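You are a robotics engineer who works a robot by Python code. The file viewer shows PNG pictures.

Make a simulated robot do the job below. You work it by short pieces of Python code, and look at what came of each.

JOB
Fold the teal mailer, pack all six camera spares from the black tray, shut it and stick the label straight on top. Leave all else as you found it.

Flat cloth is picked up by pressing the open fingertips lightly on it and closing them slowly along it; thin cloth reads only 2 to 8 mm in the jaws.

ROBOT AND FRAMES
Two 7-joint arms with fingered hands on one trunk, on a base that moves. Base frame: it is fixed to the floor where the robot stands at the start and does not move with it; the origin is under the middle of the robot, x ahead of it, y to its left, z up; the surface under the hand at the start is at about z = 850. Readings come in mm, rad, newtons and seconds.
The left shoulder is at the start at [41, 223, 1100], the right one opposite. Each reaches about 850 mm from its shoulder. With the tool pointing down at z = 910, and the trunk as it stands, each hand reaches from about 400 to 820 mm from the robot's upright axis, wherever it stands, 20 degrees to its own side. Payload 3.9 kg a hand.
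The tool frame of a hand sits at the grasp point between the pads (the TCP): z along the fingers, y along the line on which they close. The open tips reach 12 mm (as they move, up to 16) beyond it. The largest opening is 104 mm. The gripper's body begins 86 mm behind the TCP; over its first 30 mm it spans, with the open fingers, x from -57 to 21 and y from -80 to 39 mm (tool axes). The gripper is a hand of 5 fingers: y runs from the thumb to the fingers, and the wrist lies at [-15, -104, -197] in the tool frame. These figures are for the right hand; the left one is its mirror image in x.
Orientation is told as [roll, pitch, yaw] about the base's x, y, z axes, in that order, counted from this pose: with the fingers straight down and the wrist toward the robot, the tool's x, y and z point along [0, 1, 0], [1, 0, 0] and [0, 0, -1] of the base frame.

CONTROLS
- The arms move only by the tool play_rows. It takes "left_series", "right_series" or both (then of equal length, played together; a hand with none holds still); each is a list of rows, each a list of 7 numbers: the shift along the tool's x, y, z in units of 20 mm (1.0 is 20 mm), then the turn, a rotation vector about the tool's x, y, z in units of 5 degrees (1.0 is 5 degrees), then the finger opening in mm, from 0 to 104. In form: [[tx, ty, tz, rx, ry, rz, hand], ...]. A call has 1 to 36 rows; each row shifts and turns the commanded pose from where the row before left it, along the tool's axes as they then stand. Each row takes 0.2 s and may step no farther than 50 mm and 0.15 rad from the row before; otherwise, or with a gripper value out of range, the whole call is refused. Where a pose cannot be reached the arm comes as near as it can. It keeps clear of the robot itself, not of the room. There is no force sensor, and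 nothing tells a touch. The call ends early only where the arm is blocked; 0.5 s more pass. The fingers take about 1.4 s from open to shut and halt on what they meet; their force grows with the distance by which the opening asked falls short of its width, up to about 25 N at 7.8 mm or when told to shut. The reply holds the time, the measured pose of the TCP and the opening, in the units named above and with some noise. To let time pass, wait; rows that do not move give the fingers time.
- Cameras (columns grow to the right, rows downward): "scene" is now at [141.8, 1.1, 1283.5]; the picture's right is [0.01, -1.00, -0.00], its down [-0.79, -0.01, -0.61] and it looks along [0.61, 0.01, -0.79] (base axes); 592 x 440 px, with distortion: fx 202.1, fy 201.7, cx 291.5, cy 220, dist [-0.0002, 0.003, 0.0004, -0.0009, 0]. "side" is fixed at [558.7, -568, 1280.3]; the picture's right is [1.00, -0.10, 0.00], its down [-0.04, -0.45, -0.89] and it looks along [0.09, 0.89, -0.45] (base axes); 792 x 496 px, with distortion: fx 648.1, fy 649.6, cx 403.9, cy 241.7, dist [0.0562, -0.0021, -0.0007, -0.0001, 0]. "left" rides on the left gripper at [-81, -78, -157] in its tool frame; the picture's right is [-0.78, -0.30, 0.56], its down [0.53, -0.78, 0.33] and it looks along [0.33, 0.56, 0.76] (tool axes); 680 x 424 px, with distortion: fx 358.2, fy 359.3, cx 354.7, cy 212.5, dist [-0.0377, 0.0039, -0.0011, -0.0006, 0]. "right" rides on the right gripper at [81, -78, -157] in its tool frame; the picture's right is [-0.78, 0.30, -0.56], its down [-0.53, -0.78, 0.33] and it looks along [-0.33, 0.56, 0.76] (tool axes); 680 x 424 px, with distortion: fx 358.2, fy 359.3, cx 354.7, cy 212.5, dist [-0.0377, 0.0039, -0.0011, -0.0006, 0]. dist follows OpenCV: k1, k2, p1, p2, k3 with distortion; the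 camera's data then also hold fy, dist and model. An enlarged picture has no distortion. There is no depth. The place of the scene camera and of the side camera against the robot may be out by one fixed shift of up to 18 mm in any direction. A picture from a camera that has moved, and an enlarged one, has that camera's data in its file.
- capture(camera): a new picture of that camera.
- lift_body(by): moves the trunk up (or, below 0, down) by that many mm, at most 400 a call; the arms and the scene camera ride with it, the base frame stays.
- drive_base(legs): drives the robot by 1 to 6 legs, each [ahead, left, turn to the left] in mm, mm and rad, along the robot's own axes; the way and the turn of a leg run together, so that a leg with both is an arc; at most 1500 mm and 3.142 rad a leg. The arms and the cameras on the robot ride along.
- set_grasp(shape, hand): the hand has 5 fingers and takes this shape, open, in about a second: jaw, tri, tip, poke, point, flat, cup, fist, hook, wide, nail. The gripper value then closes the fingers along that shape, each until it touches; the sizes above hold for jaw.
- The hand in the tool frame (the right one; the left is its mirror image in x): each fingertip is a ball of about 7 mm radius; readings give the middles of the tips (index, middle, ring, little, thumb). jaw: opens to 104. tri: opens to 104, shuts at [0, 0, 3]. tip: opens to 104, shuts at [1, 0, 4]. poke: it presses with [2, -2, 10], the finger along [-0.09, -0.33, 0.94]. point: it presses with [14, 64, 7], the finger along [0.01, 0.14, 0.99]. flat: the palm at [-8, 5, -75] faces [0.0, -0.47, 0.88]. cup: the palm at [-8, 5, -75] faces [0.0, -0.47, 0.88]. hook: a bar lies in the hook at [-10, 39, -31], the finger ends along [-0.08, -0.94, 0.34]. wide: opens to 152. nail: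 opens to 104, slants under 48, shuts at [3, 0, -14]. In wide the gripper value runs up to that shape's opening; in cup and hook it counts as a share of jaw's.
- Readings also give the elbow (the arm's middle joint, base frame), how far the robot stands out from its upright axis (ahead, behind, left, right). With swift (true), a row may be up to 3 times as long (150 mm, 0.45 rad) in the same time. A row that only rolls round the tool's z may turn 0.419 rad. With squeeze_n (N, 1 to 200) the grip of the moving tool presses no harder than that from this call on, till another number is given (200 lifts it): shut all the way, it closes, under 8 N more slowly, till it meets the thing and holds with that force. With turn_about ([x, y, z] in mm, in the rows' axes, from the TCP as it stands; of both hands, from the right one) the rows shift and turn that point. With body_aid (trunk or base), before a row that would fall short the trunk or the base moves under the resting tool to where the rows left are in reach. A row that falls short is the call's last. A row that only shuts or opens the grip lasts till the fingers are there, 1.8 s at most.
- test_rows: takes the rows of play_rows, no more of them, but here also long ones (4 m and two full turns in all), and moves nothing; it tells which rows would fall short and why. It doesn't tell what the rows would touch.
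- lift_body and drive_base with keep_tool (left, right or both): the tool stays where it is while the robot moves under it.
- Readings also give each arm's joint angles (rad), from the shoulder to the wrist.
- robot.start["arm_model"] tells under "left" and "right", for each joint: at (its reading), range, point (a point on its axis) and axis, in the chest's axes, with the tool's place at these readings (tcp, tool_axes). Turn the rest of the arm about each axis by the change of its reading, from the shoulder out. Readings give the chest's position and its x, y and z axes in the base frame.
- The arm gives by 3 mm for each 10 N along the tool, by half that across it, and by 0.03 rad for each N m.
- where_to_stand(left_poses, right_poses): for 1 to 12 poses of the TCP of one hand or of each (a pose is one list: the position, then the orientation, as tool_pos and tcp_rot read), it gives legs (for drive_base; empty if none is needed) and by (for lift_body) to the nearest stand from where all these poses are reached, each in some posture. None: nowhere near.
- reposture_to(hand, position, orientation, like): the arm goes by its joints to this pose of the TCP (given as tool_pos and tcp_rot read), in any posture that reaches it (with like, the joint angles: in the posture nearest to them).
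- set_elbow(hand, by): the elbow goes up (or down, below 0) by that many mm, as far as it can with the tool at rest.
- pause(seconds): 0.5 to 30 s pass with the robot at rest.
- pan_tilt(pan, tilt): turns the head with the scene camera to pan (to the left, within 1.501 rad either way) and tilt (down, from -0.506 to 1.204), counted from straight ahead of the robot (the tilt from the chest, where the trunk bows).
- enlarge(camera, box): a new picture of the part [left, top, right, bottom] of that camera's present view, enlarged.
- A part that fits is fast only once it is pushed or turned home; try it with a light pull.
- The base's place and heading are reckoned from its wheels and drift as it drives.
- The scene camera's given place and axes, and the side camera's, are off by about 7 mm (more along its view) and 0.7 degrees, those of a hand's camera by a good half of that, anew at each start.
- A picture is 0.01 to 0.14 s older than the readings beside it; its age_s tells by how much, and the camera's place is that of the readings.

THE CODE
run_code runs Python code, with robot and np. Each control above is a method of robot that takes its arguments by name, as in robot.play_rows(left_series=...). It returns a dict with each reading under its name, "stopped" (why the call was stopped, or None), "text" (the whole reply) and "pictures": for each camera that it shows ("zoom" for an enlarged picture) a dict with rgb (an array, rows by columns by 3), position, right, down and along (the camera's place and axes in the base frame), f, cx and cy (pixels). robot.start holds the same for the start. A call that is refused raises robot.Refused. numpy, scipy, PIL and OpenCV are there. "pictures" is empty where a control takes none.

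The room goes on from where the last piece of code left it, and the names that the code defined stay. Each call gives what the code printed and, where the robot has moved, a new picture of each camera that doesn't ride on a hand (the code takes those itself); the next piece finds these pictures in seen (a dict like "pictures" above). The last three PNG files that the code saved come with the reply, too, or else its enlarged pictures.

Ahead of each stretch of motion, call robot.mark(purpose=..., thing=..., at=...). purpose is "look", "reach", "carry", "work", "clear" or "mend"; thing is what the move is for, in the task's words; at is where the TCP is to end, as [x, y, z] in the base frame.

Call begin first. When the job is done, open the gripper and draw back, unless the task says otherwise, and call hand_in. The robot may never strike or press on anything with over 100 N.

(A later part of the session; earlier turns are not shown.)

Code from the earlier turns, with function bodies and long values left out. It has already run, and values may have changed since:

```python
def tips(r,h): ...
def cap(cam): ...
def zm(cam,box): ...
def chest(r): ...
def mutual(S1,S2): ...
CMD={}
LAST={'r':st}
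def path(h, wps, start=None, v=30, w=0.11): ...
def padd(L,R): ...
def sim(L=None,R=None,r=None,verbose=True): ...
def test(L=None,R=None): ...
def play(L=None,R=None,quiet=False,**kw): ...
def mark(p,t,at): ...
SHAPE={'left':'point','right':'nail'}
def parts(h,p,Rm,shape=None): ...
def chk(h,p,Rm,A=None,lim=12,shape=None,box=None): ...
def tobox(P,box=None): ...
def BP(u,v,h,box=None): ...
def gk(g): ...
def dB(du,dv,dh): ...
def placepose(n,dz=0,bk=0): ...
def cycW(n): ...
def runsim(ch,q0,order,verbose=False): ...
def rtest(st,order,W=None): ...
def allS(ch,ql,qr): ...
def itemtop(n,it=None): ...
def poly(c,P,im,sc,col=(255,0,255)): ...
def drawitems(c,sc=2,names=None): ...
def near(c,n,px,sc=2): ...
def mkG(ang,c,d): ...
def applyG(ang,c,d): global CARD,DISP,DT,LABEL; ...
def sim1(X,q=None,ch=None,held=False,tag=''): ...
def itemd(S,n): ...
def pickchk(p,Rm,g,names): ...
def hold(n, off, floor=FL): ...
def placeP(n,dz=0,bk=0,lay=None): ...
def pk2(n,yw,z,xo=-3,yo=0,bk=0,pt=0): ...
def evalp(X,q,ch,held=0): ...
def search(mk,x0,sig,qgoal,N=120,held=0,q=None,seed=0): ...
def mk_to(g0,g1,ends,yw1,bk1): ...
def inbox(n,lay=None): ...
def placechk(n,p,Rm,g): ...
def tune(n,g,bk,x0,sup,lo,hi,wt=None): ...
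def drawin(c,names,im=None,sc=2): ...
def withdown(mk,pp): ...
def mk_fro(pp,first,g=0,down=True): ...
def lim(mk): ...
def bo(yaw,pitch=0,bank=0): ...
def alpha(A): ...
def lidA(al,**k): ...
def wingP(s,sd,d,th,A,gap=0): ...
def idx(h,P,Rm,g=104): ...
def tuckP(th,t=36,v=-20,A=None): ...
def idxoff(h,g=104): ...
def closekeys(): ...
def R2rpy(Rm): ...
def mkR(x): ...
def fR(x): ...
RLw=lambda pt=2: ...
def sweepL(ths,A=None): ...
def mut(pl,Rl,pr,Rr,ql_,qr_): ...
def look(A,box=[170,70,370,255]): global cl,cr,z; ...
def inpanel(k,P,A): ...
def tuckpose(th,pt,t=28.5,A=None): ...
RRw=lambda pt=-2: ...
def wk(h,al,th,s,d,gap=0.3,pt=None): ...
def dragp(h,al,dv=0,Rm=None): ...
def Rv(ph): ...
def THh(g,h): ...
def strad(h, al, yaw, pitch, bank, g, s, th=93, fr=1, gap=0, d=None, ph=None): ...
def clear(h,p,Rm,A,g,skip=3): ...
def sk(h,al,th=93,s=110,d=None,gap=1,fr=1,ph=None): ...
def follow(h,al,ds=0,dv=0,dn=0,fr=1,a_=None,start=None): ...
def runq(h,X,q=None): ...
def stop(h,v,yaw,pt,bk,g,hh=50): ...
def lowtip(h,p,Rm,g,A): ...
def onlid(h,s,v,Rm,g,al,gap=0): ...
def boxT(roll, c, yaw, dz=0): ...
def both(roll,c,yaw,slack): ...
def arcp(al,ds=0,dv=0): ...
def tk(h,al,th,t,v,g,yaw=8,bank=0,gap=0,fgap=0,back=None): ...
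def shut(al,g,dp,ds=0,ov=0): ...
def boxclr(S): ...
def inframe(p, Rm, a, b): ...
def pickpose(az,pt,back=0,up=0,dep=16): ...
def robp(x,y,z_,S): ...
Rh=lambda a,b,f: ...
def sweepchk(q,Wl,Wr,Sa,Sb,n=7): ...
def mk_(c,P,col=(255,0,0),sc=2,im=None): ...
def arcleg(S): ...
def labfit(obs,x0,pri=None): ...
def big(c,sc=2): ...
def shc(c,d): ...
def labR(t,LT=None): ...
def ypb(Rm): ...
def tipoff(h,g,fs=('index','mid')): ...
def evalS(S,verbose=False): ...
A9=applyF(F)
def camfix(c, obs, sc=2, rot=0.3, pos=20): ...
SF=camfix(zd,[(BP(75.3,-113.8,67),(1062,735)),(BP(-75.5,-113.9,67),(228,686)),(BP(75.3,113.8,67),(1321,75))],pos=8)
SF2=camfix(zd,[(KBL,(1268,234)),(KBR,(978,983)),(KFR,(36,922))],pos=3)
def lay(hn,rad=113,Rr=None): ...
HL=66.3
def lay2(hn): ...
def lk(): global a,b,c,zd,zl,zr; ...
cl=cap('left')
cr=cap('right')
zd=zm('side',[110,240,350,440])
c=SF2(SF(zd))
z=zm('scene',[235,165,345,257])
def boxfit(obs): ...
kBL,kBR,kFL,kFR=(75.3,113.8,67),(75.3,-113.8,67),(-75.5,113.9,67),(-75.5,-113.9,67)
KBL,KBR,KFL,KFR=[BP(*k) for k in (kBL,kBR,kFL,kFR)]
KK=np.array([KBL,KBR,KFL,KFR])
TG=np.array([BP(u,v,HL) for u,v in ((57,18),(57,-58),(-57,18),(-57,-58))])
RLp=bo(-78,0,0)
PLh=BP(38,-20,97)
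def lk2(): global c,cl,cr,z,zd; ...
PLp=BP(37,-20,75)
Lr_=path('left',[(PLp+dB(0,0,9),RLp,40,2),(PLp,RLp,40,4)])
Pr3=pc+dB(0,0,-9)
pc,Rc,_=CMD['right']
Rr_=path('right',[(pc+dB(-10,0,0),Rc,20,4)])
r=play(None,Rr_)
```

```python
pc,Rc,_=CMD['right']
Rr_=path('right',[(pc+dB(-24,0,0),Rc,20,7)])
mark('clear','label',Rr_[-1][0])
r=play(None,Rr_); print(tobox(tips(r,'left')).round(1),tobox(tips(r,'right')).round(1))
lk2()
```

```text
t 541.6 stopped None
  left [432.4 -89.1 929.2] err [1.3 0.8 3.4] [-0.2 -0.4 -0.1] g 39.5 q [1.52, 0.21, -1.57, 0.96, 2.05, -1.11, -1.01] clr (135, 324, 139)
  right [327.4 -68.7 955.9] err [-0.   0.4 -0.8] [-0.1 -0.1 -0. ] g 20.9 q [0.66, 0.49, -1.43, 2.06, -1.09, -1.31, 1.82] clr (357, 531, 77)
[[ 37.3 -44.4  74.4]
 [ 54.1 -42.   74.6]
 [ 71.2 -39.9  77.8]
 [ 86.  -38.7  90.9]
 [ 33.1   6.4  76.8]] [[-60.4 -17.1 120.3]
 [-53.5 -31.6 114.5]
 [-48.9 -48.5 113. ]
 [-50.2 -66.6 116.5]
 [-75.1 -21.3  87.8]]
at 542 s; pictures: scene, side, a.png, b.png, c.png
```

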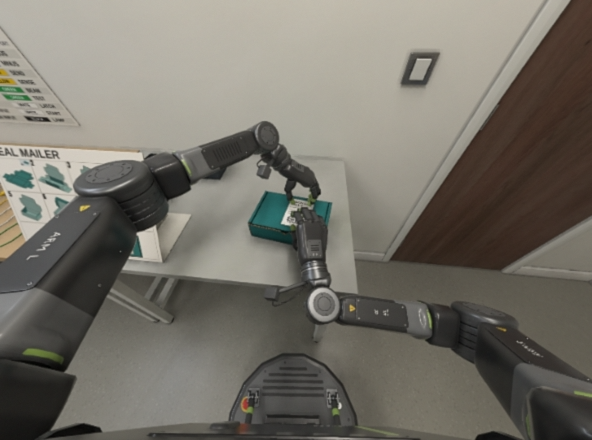

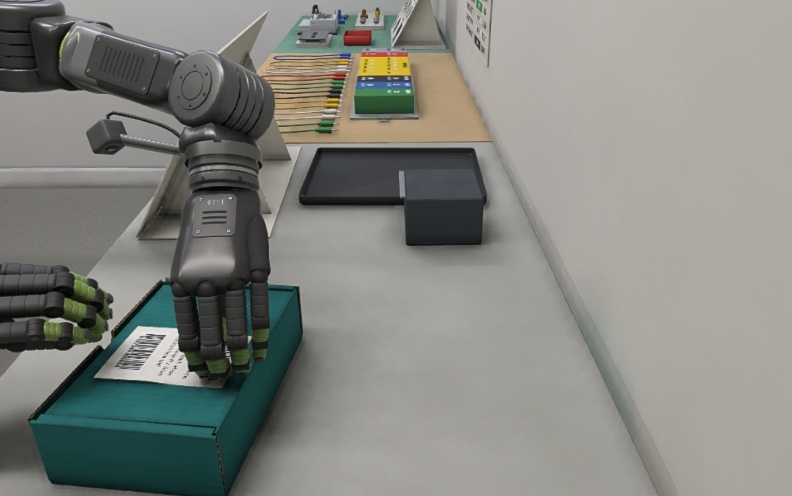

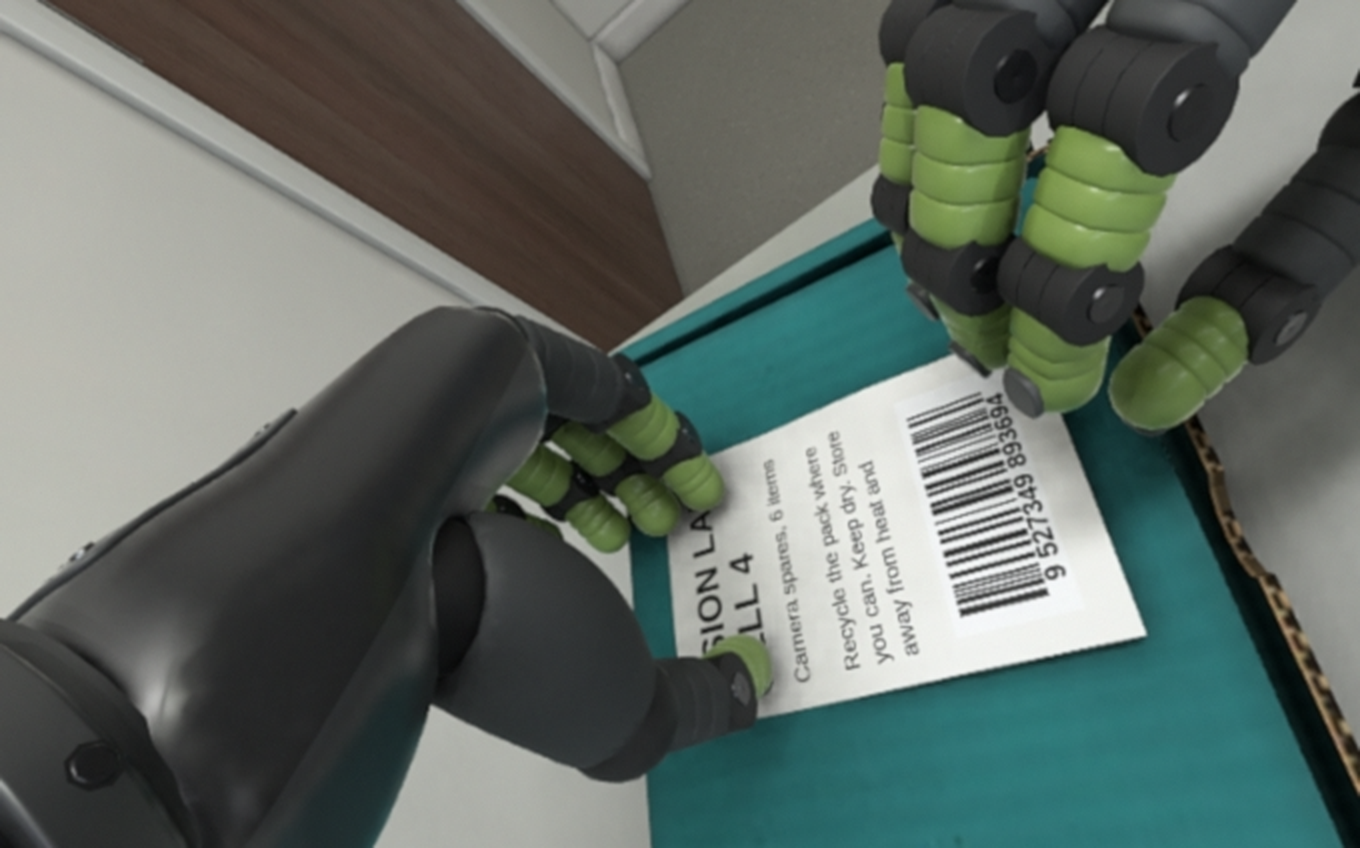

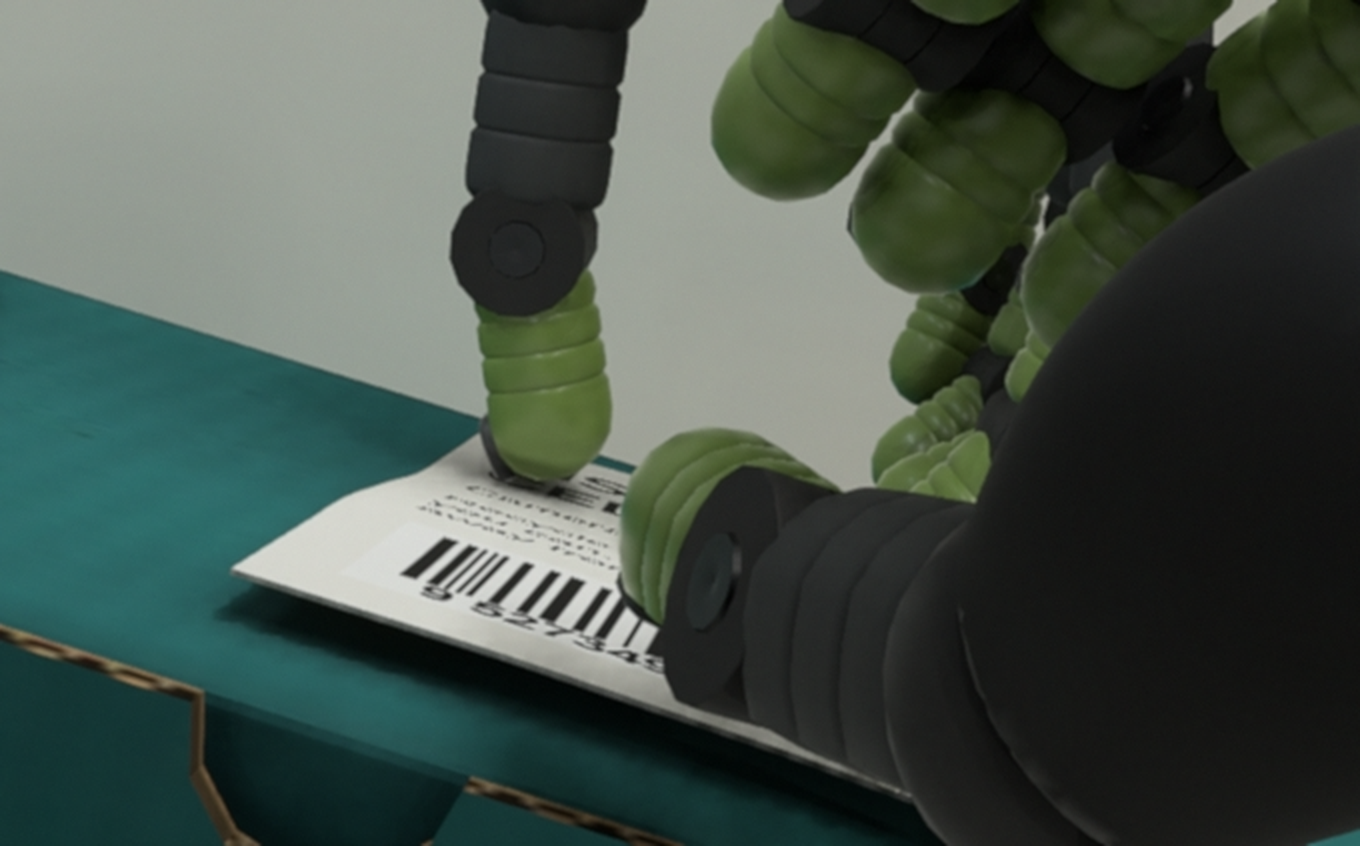

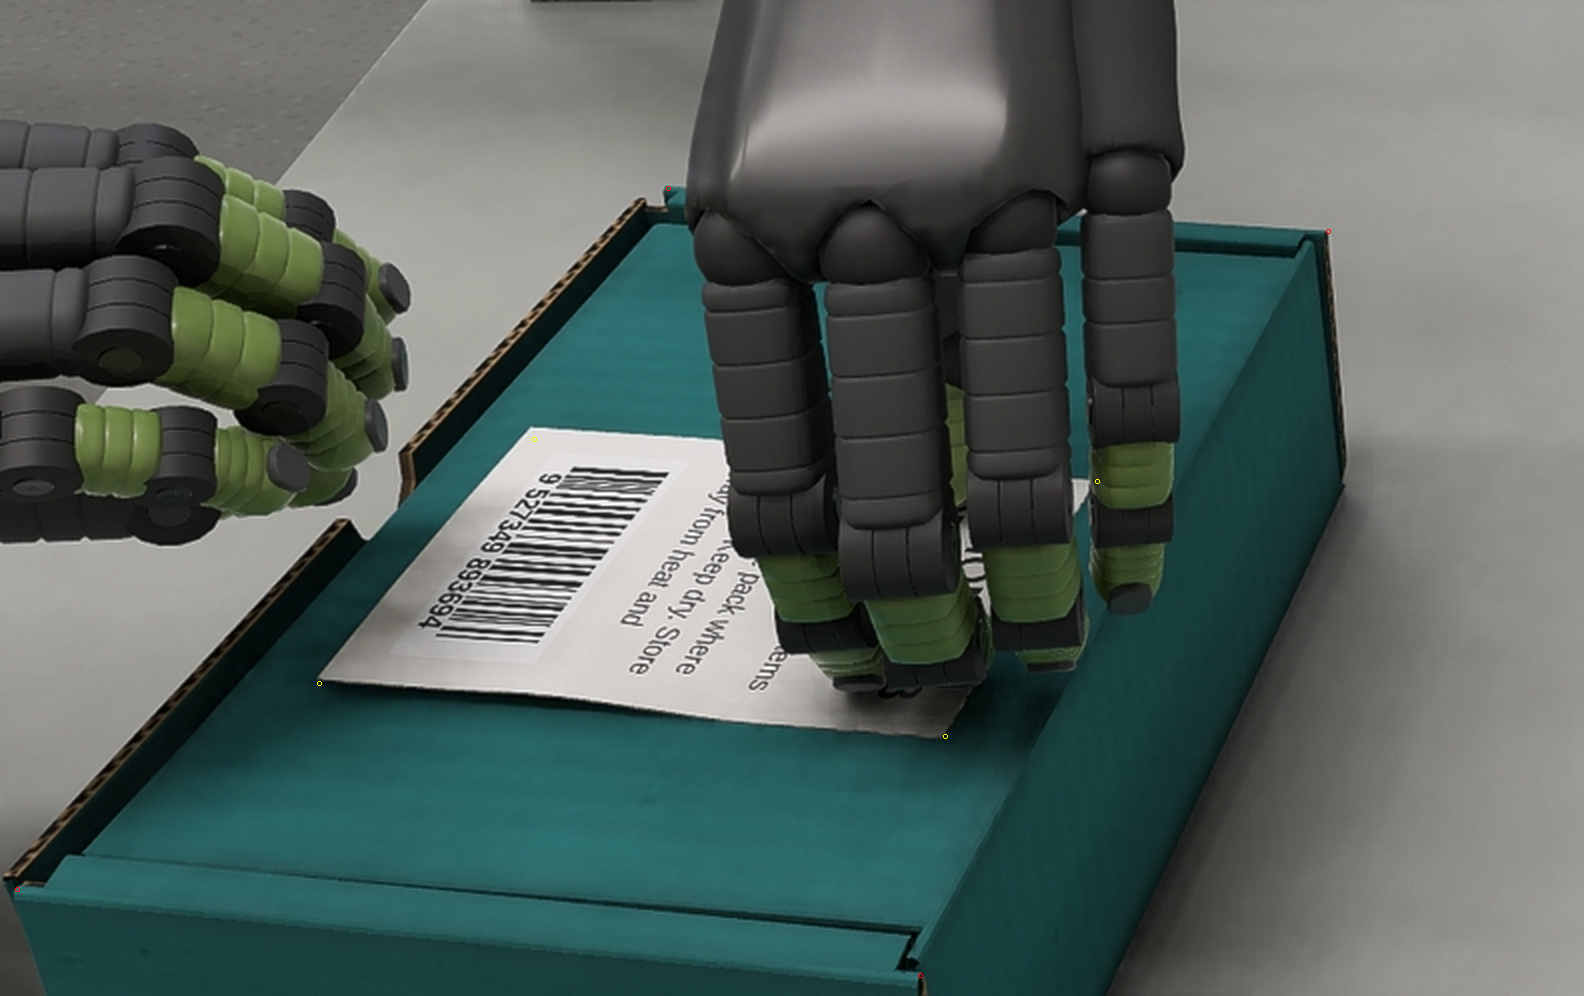

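```python
r=LAST['r']; ch=chest(r)
pc,Rc,_=CMD['right']; Pr4=pc+dB(-60,-50,35)
Rr_=path('right',[(Pr4,Rc,60,5)])
Lr_=path('left',[(None,None,40,2),(BP(-46,-20,73),RLp,40,10)])
q=sim(Lr_,Rr_); print({h:q[h].round(2) for h in q}); test(Lr_,Rr_)
(L2,R2),n=padd(Lr_,Rr_)
for x,y in zip(L2,R2):
    SL=np.vstack(list(parts('left',x[0],x[1],'j40').values())); SR=np.vstack(list(parts('right',y[0],y[1],gk(y[2])).values())); print(tobox(x[0]).round(1),mutual(SL,SR),chk('right',y[0],y[1],A9,lim=15,shape=gk(y[2])))
```

```text
sim rows 12 card,wall,table,jointmargin,err {'left': [123.0, 321.0, 133.0, 0.59, 0.0], 'right': [367.0, 539.0, 92.0, 0.17, 0.0]} mutual 118
{'left': array([ 1.54,  0.44, -1.64,  1.45,  1.95, -0.96, -0.76]), 'right': array([ 0.59,  0.61, -1.47,  2.35, -1.15, -1.41,  1.69])}
every row is in reach
left fingertips at the last pose, as now bent (base frame): [[344.0, -94.0, 919.0], [361.0, -95.0, 919.0], [378.0, -98.0, 922.0], [392.0, -99.0, 935.0], [351.0, -43.0, 921.0]]
right fingertips at the last pose, as now bent (base frame): [[267.0, -99.0, 1006.0], [271.0, -115.0, 1001.0], [271.0, -132.0, 999.0], [265.0, -150.0, 1003.0], [252.0, -100.0, 974.0]]
[[ 37. -20.  75.]] 73 []
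[[ 37. -20.  75.]] 84 []
[[ 35.1 -20.   75. ]] 97 []
[[ 29.8 -20.   74.8]] 105 []
[[ 21.9 -20.   74.6]] 106 []
[[ 12.2 -20.   74.4]] 99 []
[[  1.2 -20.   74.1]] 89 []
[[-10.2 -20.   73.9]] 79 []
[[-21.4 -20.   73.6]] 69 []
[[-31.5 -20.   73.3]] 61 []
[[-40.  -20.   73.1]] 54 []
[[-46. -20.  73.]] 49 []
at 542 s; pictures: scene, side
```

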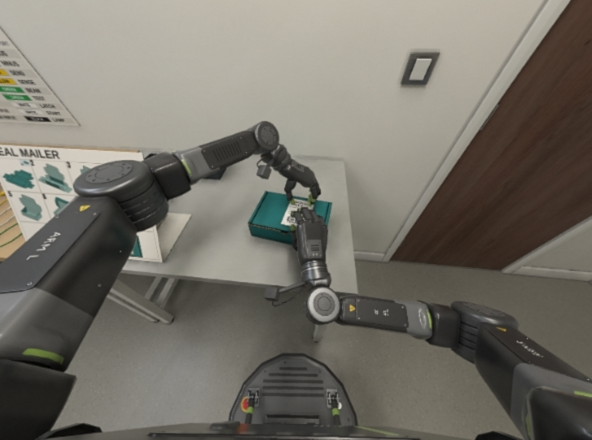

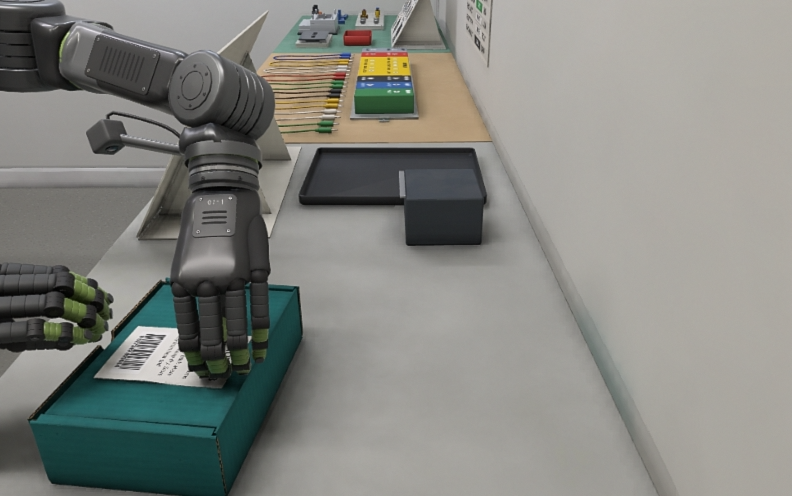

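```python
Pr4=pc+dB(-45,-70,50)
Rr_=path('right',[(Pr4,Rc,60,6)])
Lr_=path('left',[(BP(2,-20,74.2),RLp,40,6)])
q=sim(Lr_,Rr_)
mark('work','label',Lr_[-1][0])
r=play(Lr_,Rr_); SHAPE['right']='j60'; print(tobox(tips(r,'left')).round(1))
def lk3():
    global z,cl,cr,zd,c
    z=zm('scene',[235,165,345,257]); cl=cap('left'); cr=cap('right'); zd=zm('side',[70,240,310,440]); c=SF2(SF(zd))
    big(cl).save('a.png'); big(cr).save('b.png'); mk_(c,TG,(255,255,0),im=mk_(c,KK)).save('c.png')
lk3()
```

```text
sim rows 6 card,wall,table,jointmargin,err {'left': [125.0, 325.0, 134.0, 0.61, 0.0], 'right': [367.0, 536.0, 93.0, 0.11, 0.0]} mutual 115
t 543.2 stopped None
  left [398.6 -81.6 929.1] err [1.5 0.1 4.1] [-0.2 -0.6  0.3] g 40.0 q [1.53, 0.32, -1.58, 1.2, 2.0, -1.04, -0.88] clr (124, 356, 139)
  right [ 267.6 -126.7 1005.7] err [ 0.4 -0.1 -1. ] [-0.1 -0.1 -0. ] g 58.9 q [0.61, 0.7, -1.43, 2.4, -1.09, -1.38, 1.7] clr (446, 587, 165)
[[  3.9 -46.5  74.6]
 [ 19.7 -42.6  74.5]
 [ 36.7 -40.4  77.8]
 [ 51.5 -39.1  90.9]
 [ -2.2   7.   75.3]]
at 543 s; pictures: scene, side, a.png, b.png, c.png
```

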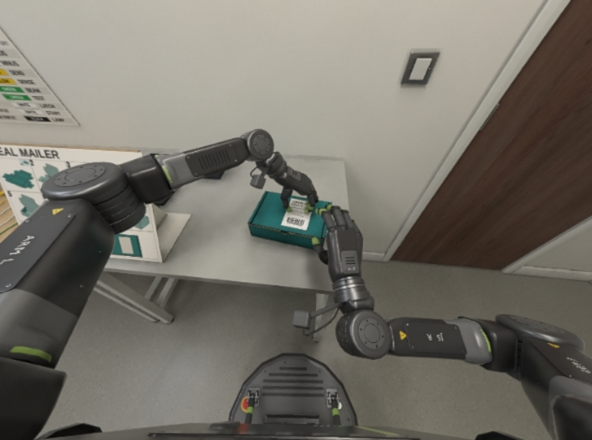

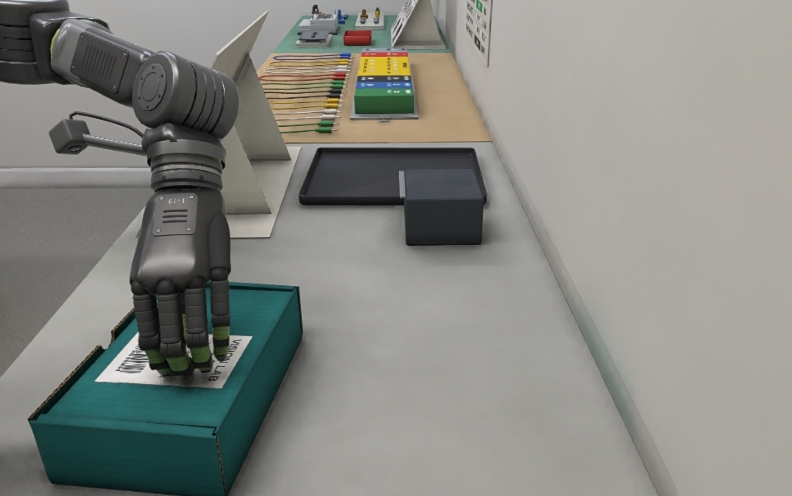

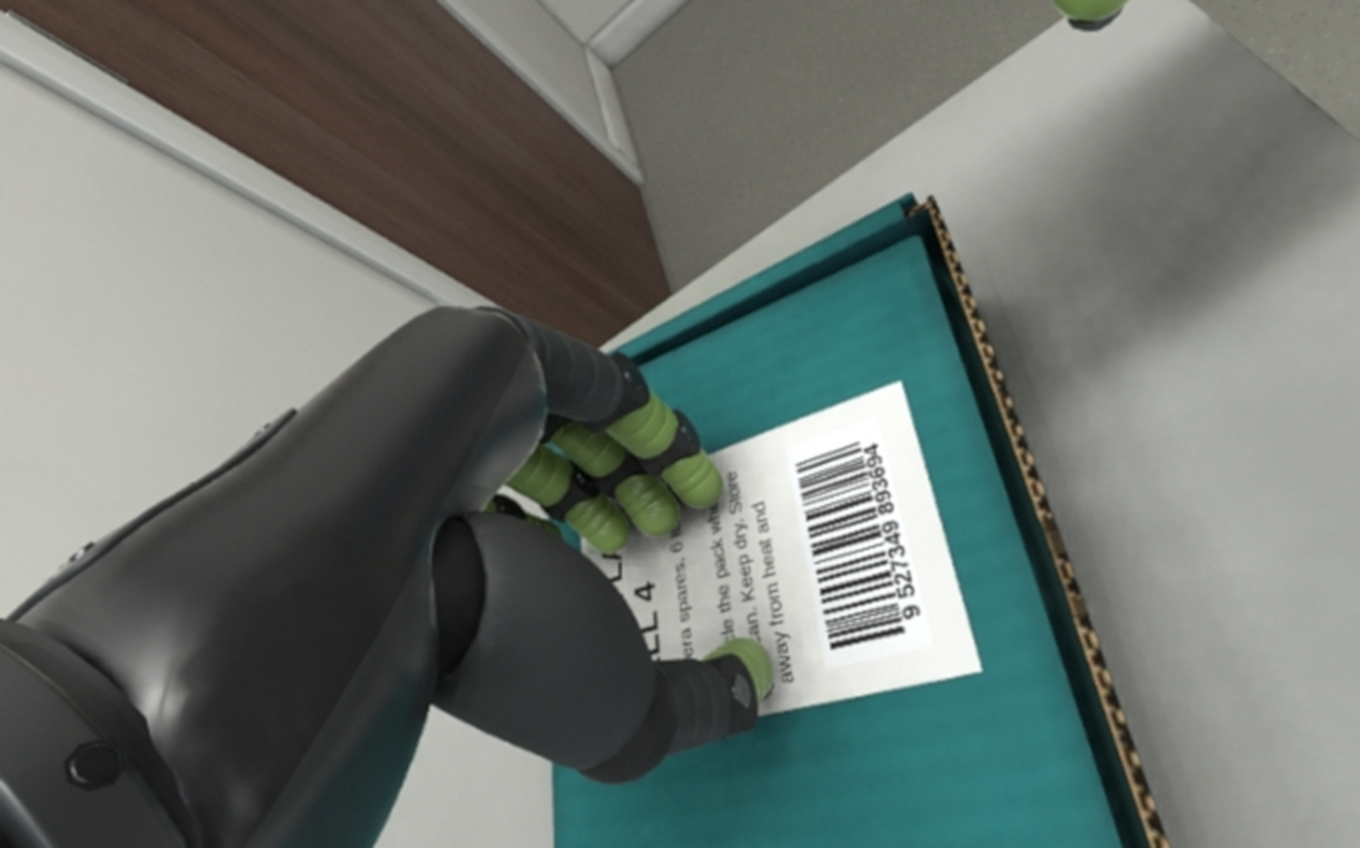

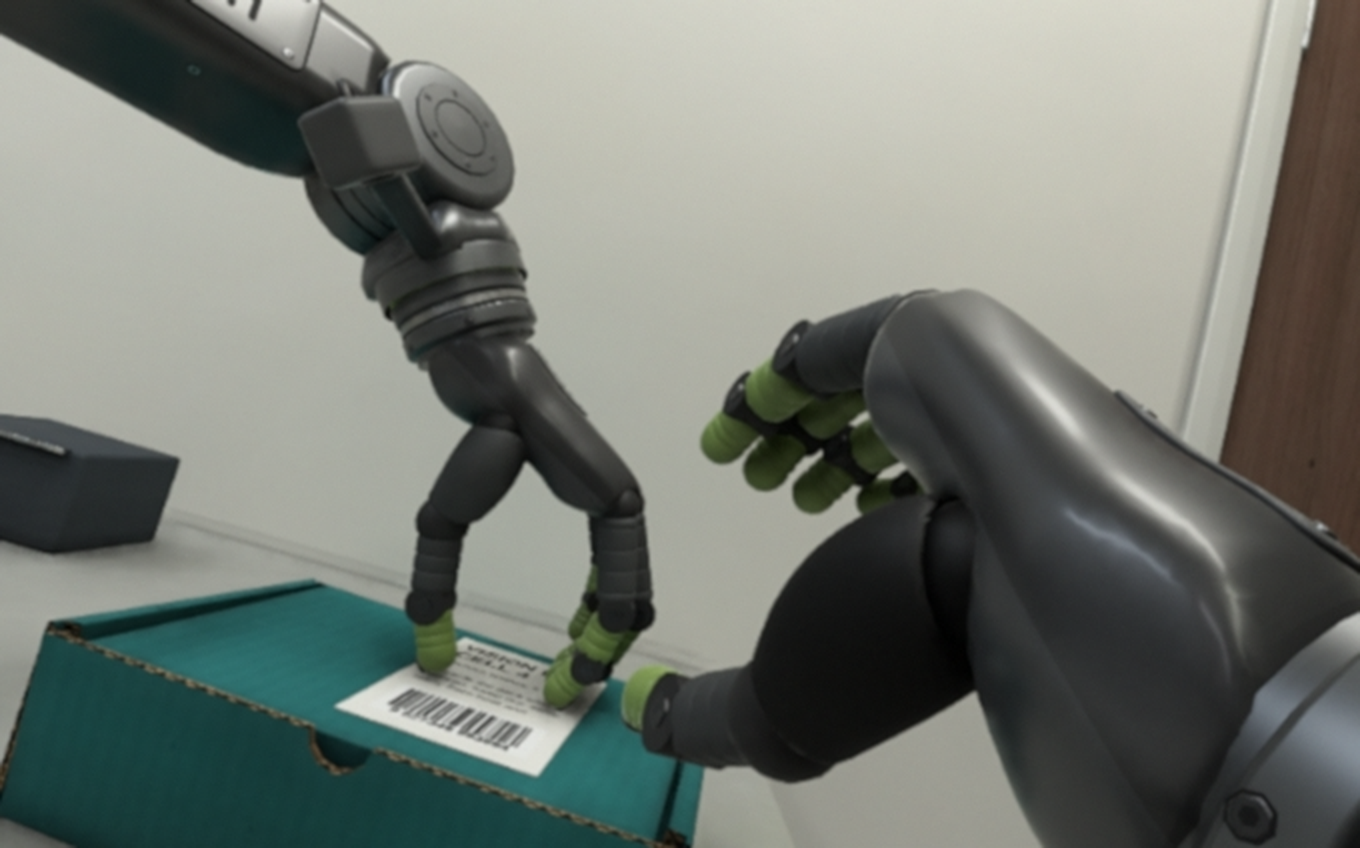

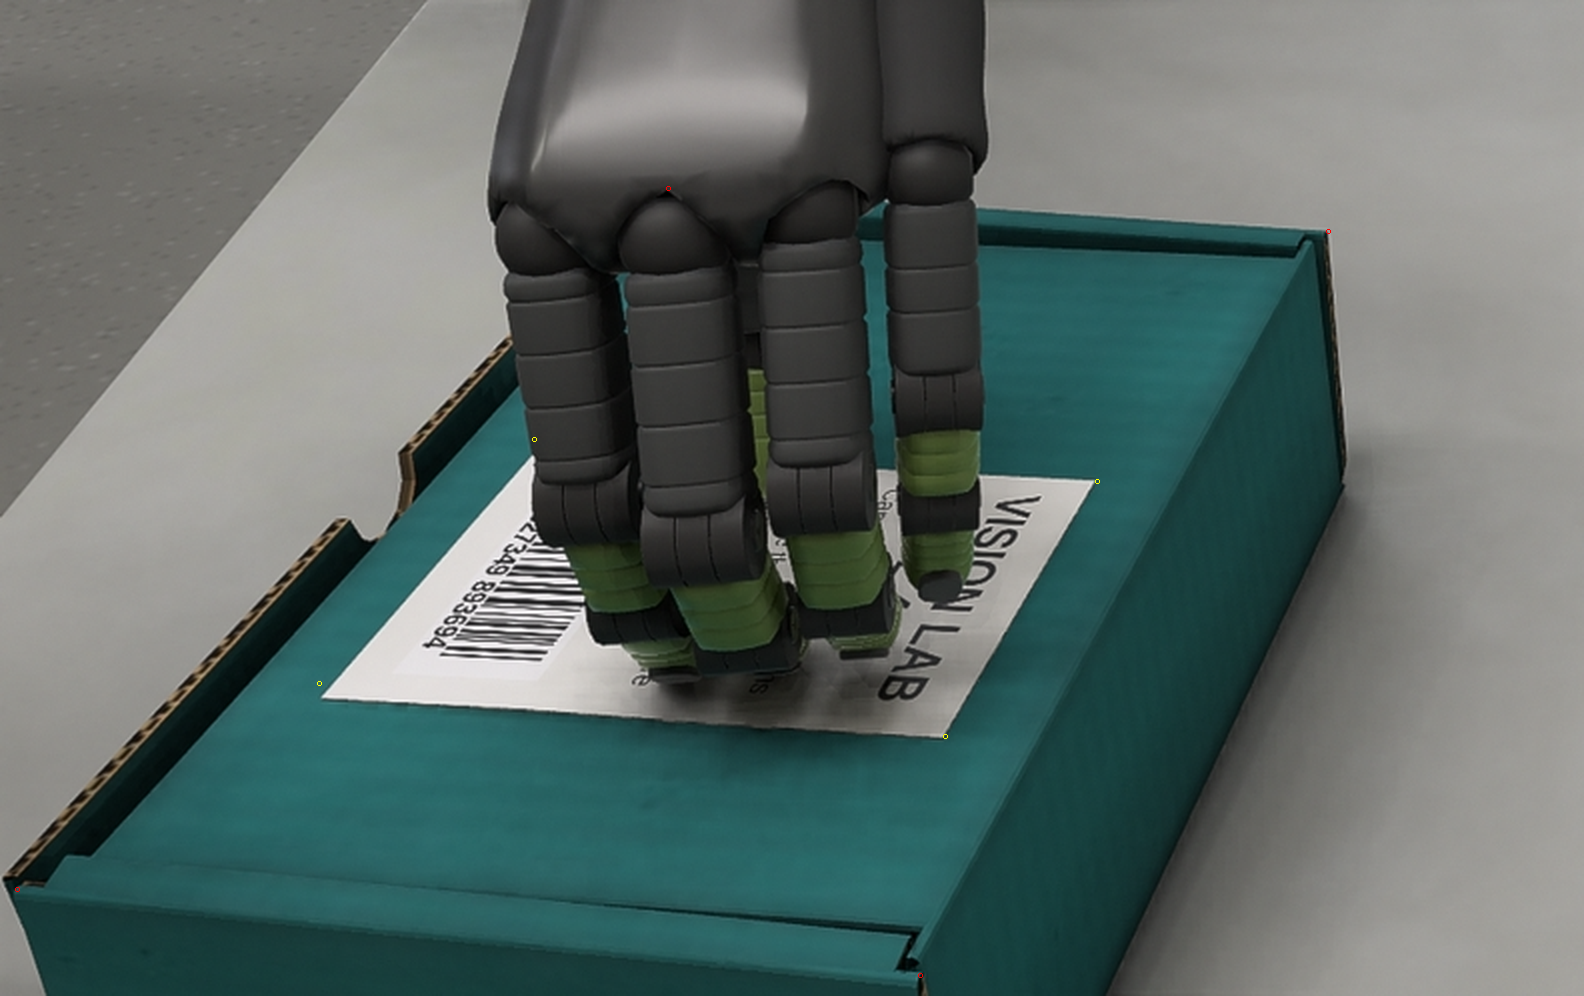

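```python
Lr_=path('left',[(BP(-46,-20,71.5),RLp,40,7)])
mark('work','label',Lr_[-1][0])
r=play(Lr_,None); print(tobox(tips(r,'left')).round(1))
lk3()
```

```text
t 545.1 stopped None
  left [352.1 -69.  927.4] err [1.7 1.4 5.1] [-0.6 -0.4  0. ] g 40.1 q [1.54, 0.45, -1.63, 1.46, 1.95, -0.96, -0.75] clr (124, 400, 137)
  right [ 267.3 -126.2 1005.7] err [ 0.1  0.4 -1. ] [-0.1 -0.1 -0. ] g 58.9 q [0.61, 0.69, -1.43, 2.4, -1.09, -1.38, 1.7] clr (445, 587, 164)
[[-44.4 -45.5  73.8]
 [-28.5 -42.3  72.8]
 [-11.6 -39.2  76.2]
 [  3.3 -37.9  89.3]
 [-50.8   9.5  73.4]]
at 545 s; pictures: scene, side, a.png, b.png, c.png
```

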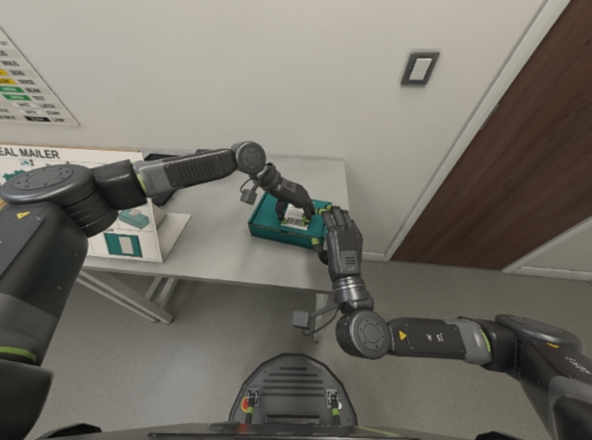

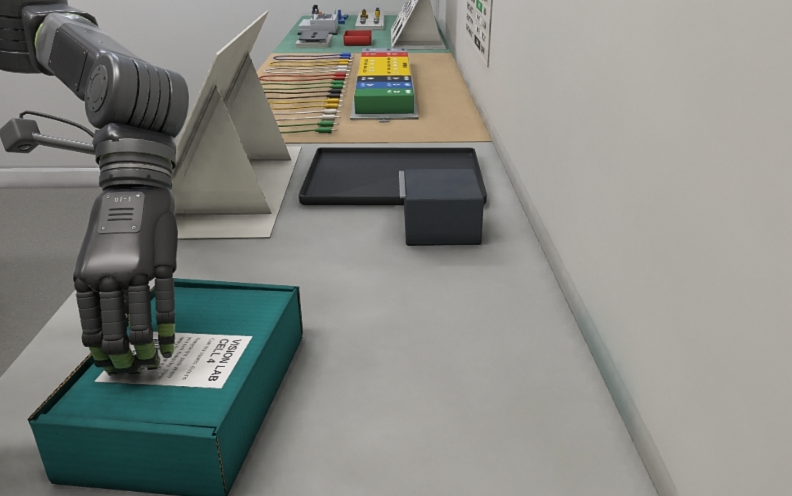

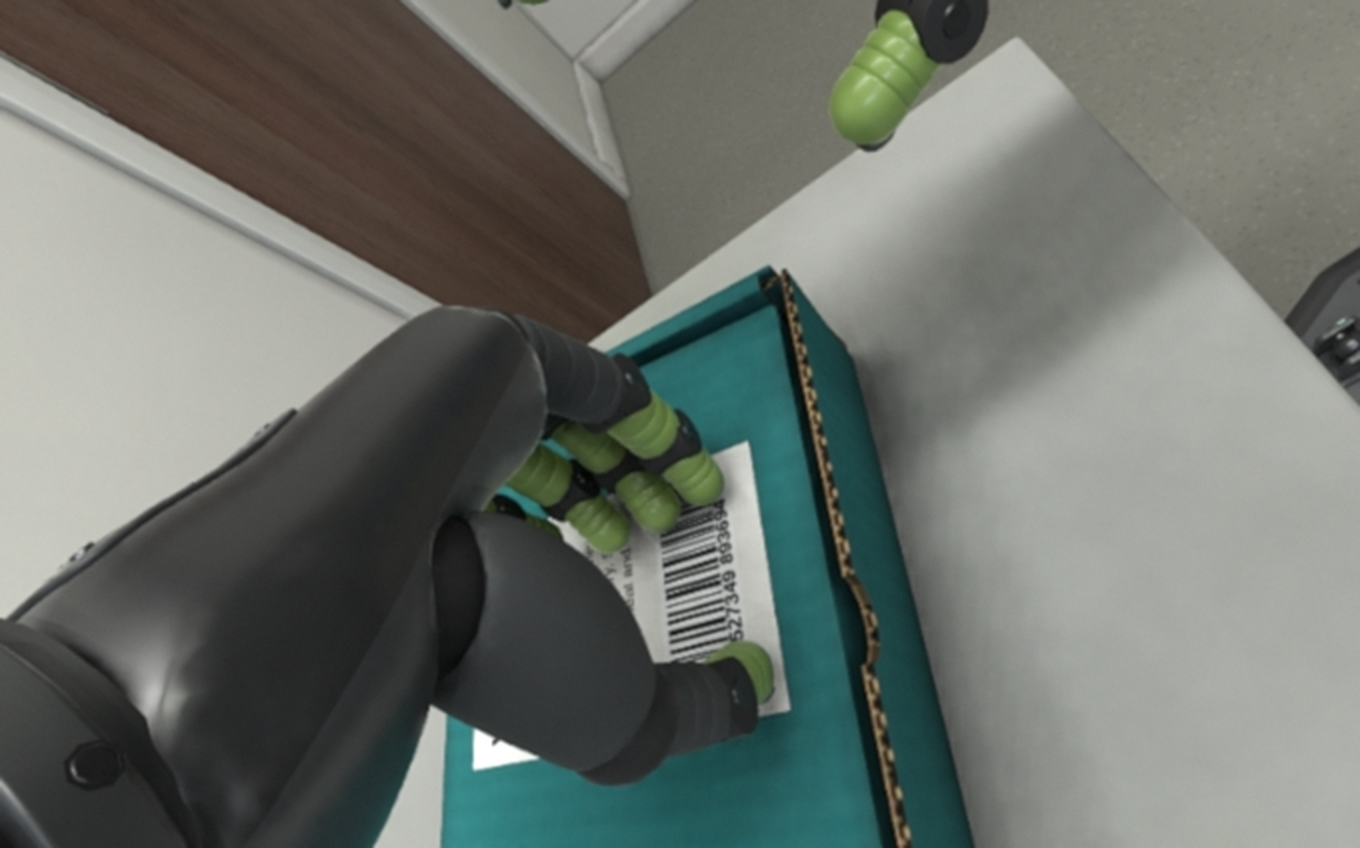

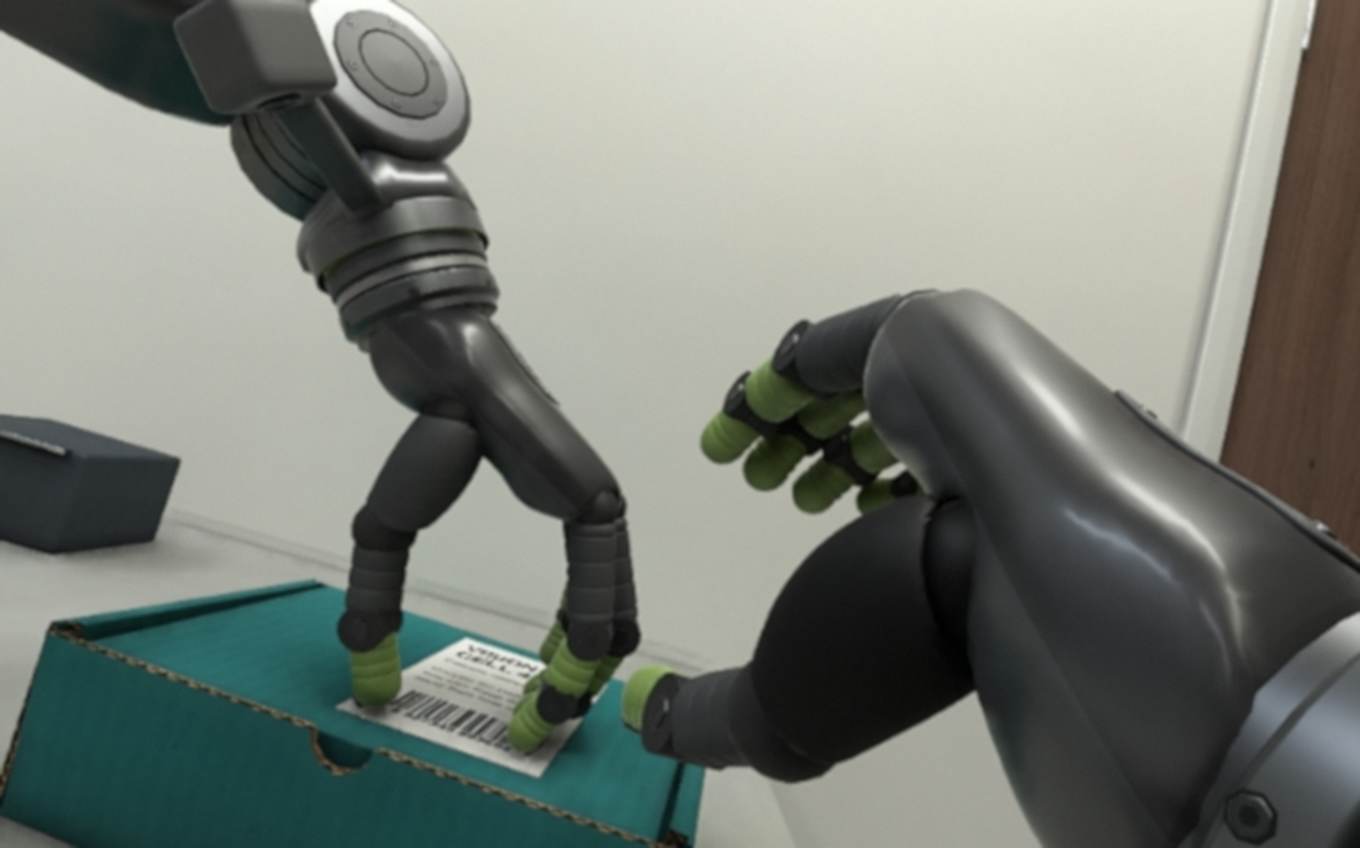

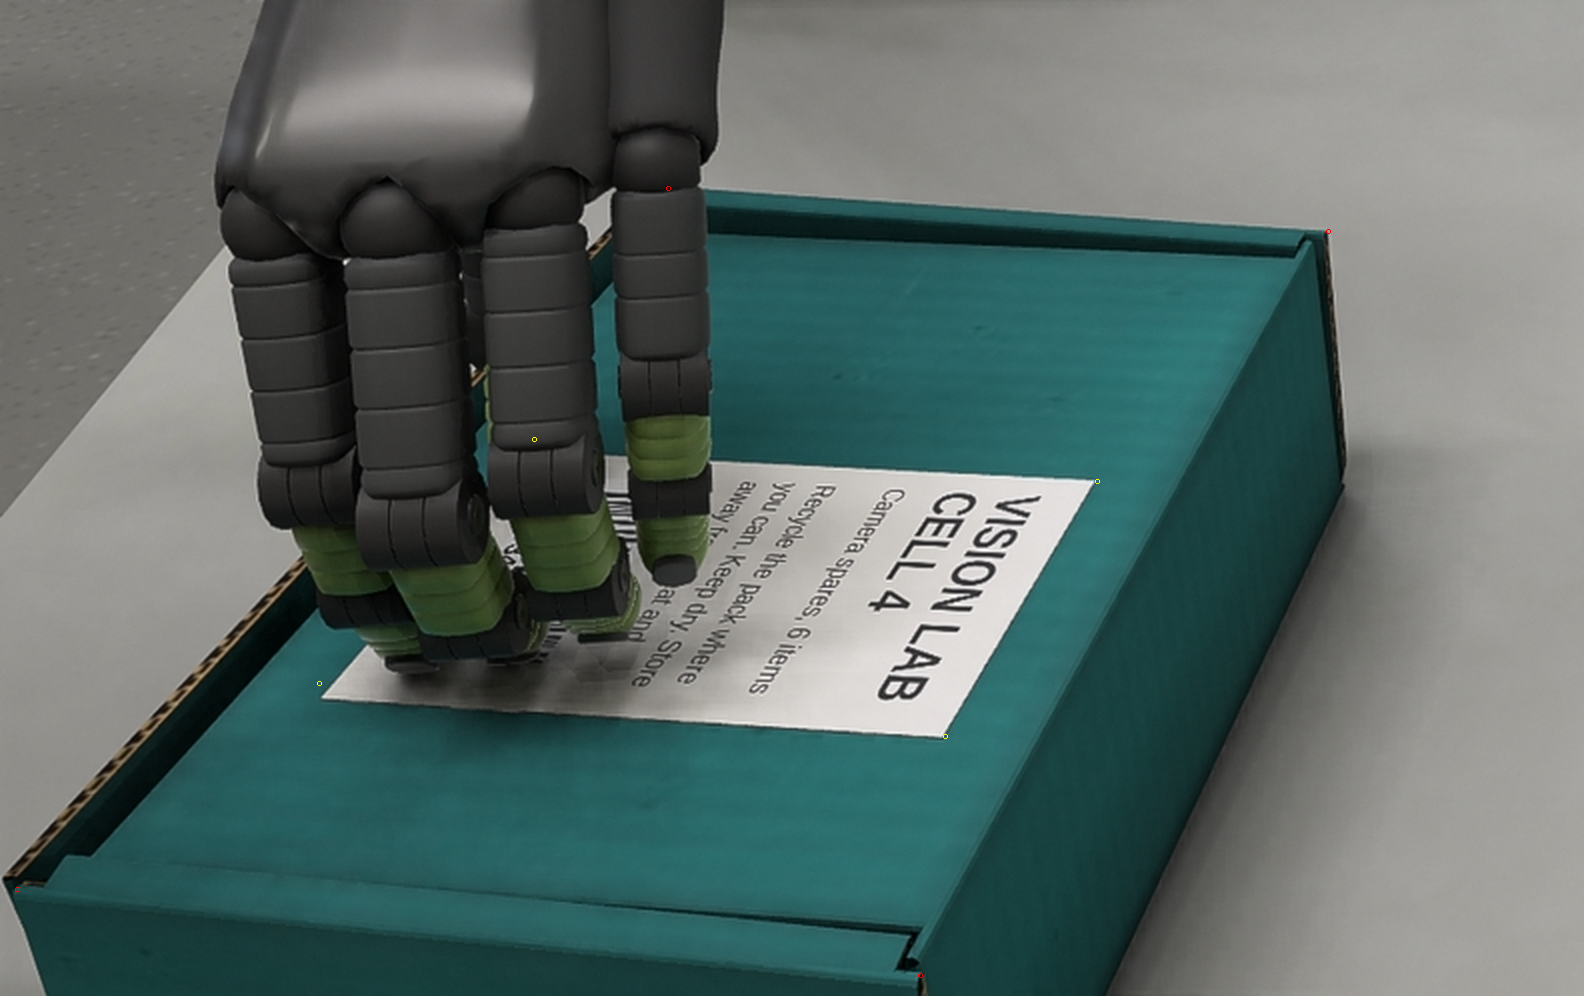

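```python
Lr_=path('left',[(BP(-45,-20,72),RLp,10,2),(BP(-40,-20,72.2),RLp,10,2),(BP(50,-20,74.5),RLp,10,10)])
q=sim(Lr_,None)
mark('work','label',Lr_[-1][0])
r=play(Lr_,None); print(tobox(tips(r,'left')).round(1))
if not r['stopped']:
    r=play([[CMD['left'][0],RLp,46.]],None); print(tobox(tips(r,'left')).round(1))
lk3()
```

```text
sim rows 14 card,wall,table,jointmargin,err {'left': [123.0, 310.0, 132.0, 0.54, 0.0], 'right': [445.0, 587.0, 164.0, 0.11, 0.0]} mutual 129
t 548.7 stopped None
  left [442.5 -92.2 929.2] err [-1.2  0.7  3.9] [-0.2  0.1 -0.2] g 9.4 q [1.51, 0.15, -1.53, 0.84, 2.04, -1.16, -1.06] clr (141, 312, 140)
  right [ 266.7 -126.1 1006.9] err [-0.5  0.5  0.2] [-0.  0. -0.] g 58.9 q [0.61, 0.69, -1.43, 2.4, -1.09, -1.38, 1.7] clr (444, 587, 165)
[[ 45.2 -32.4  74.6]
 [ 61.  -28.4  74.3]
 [ 77.8 -26.7  77.7]
 [ 92.5 -25.1  89.9]
 [ 46.3  -7.3  75.5]]
t 549.8 stopped None
  left [444.1 -92.  929.2] err [0.4 0.9 3.9] [-0.3 -0.  -0.1] g 56.8 q [1.51, 0.15, -1.53, 0.84, 2.04, -1.16, -1.06] clr (140, 311, 140)
  right [ 267.2 -126.  1006.8] err [-0.   0.6  0.1] [-0. -0. -0.] g 58.9 q [0.61, 0.69, -1.43, 2.4, -1.09, -1.38, 1.7] clr (444, 586, 165)
[[ 51.1 -55.3  74.6]
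 [ 68.6 -52.9  76.1]
 [ 84.6 -42.3  77.6]
 [ 98.4 -42.3  90.1]
 [ 43.2  16.   75.2]]
at 550 s; pictures: scene, side, a.png, b.png, c.png
```

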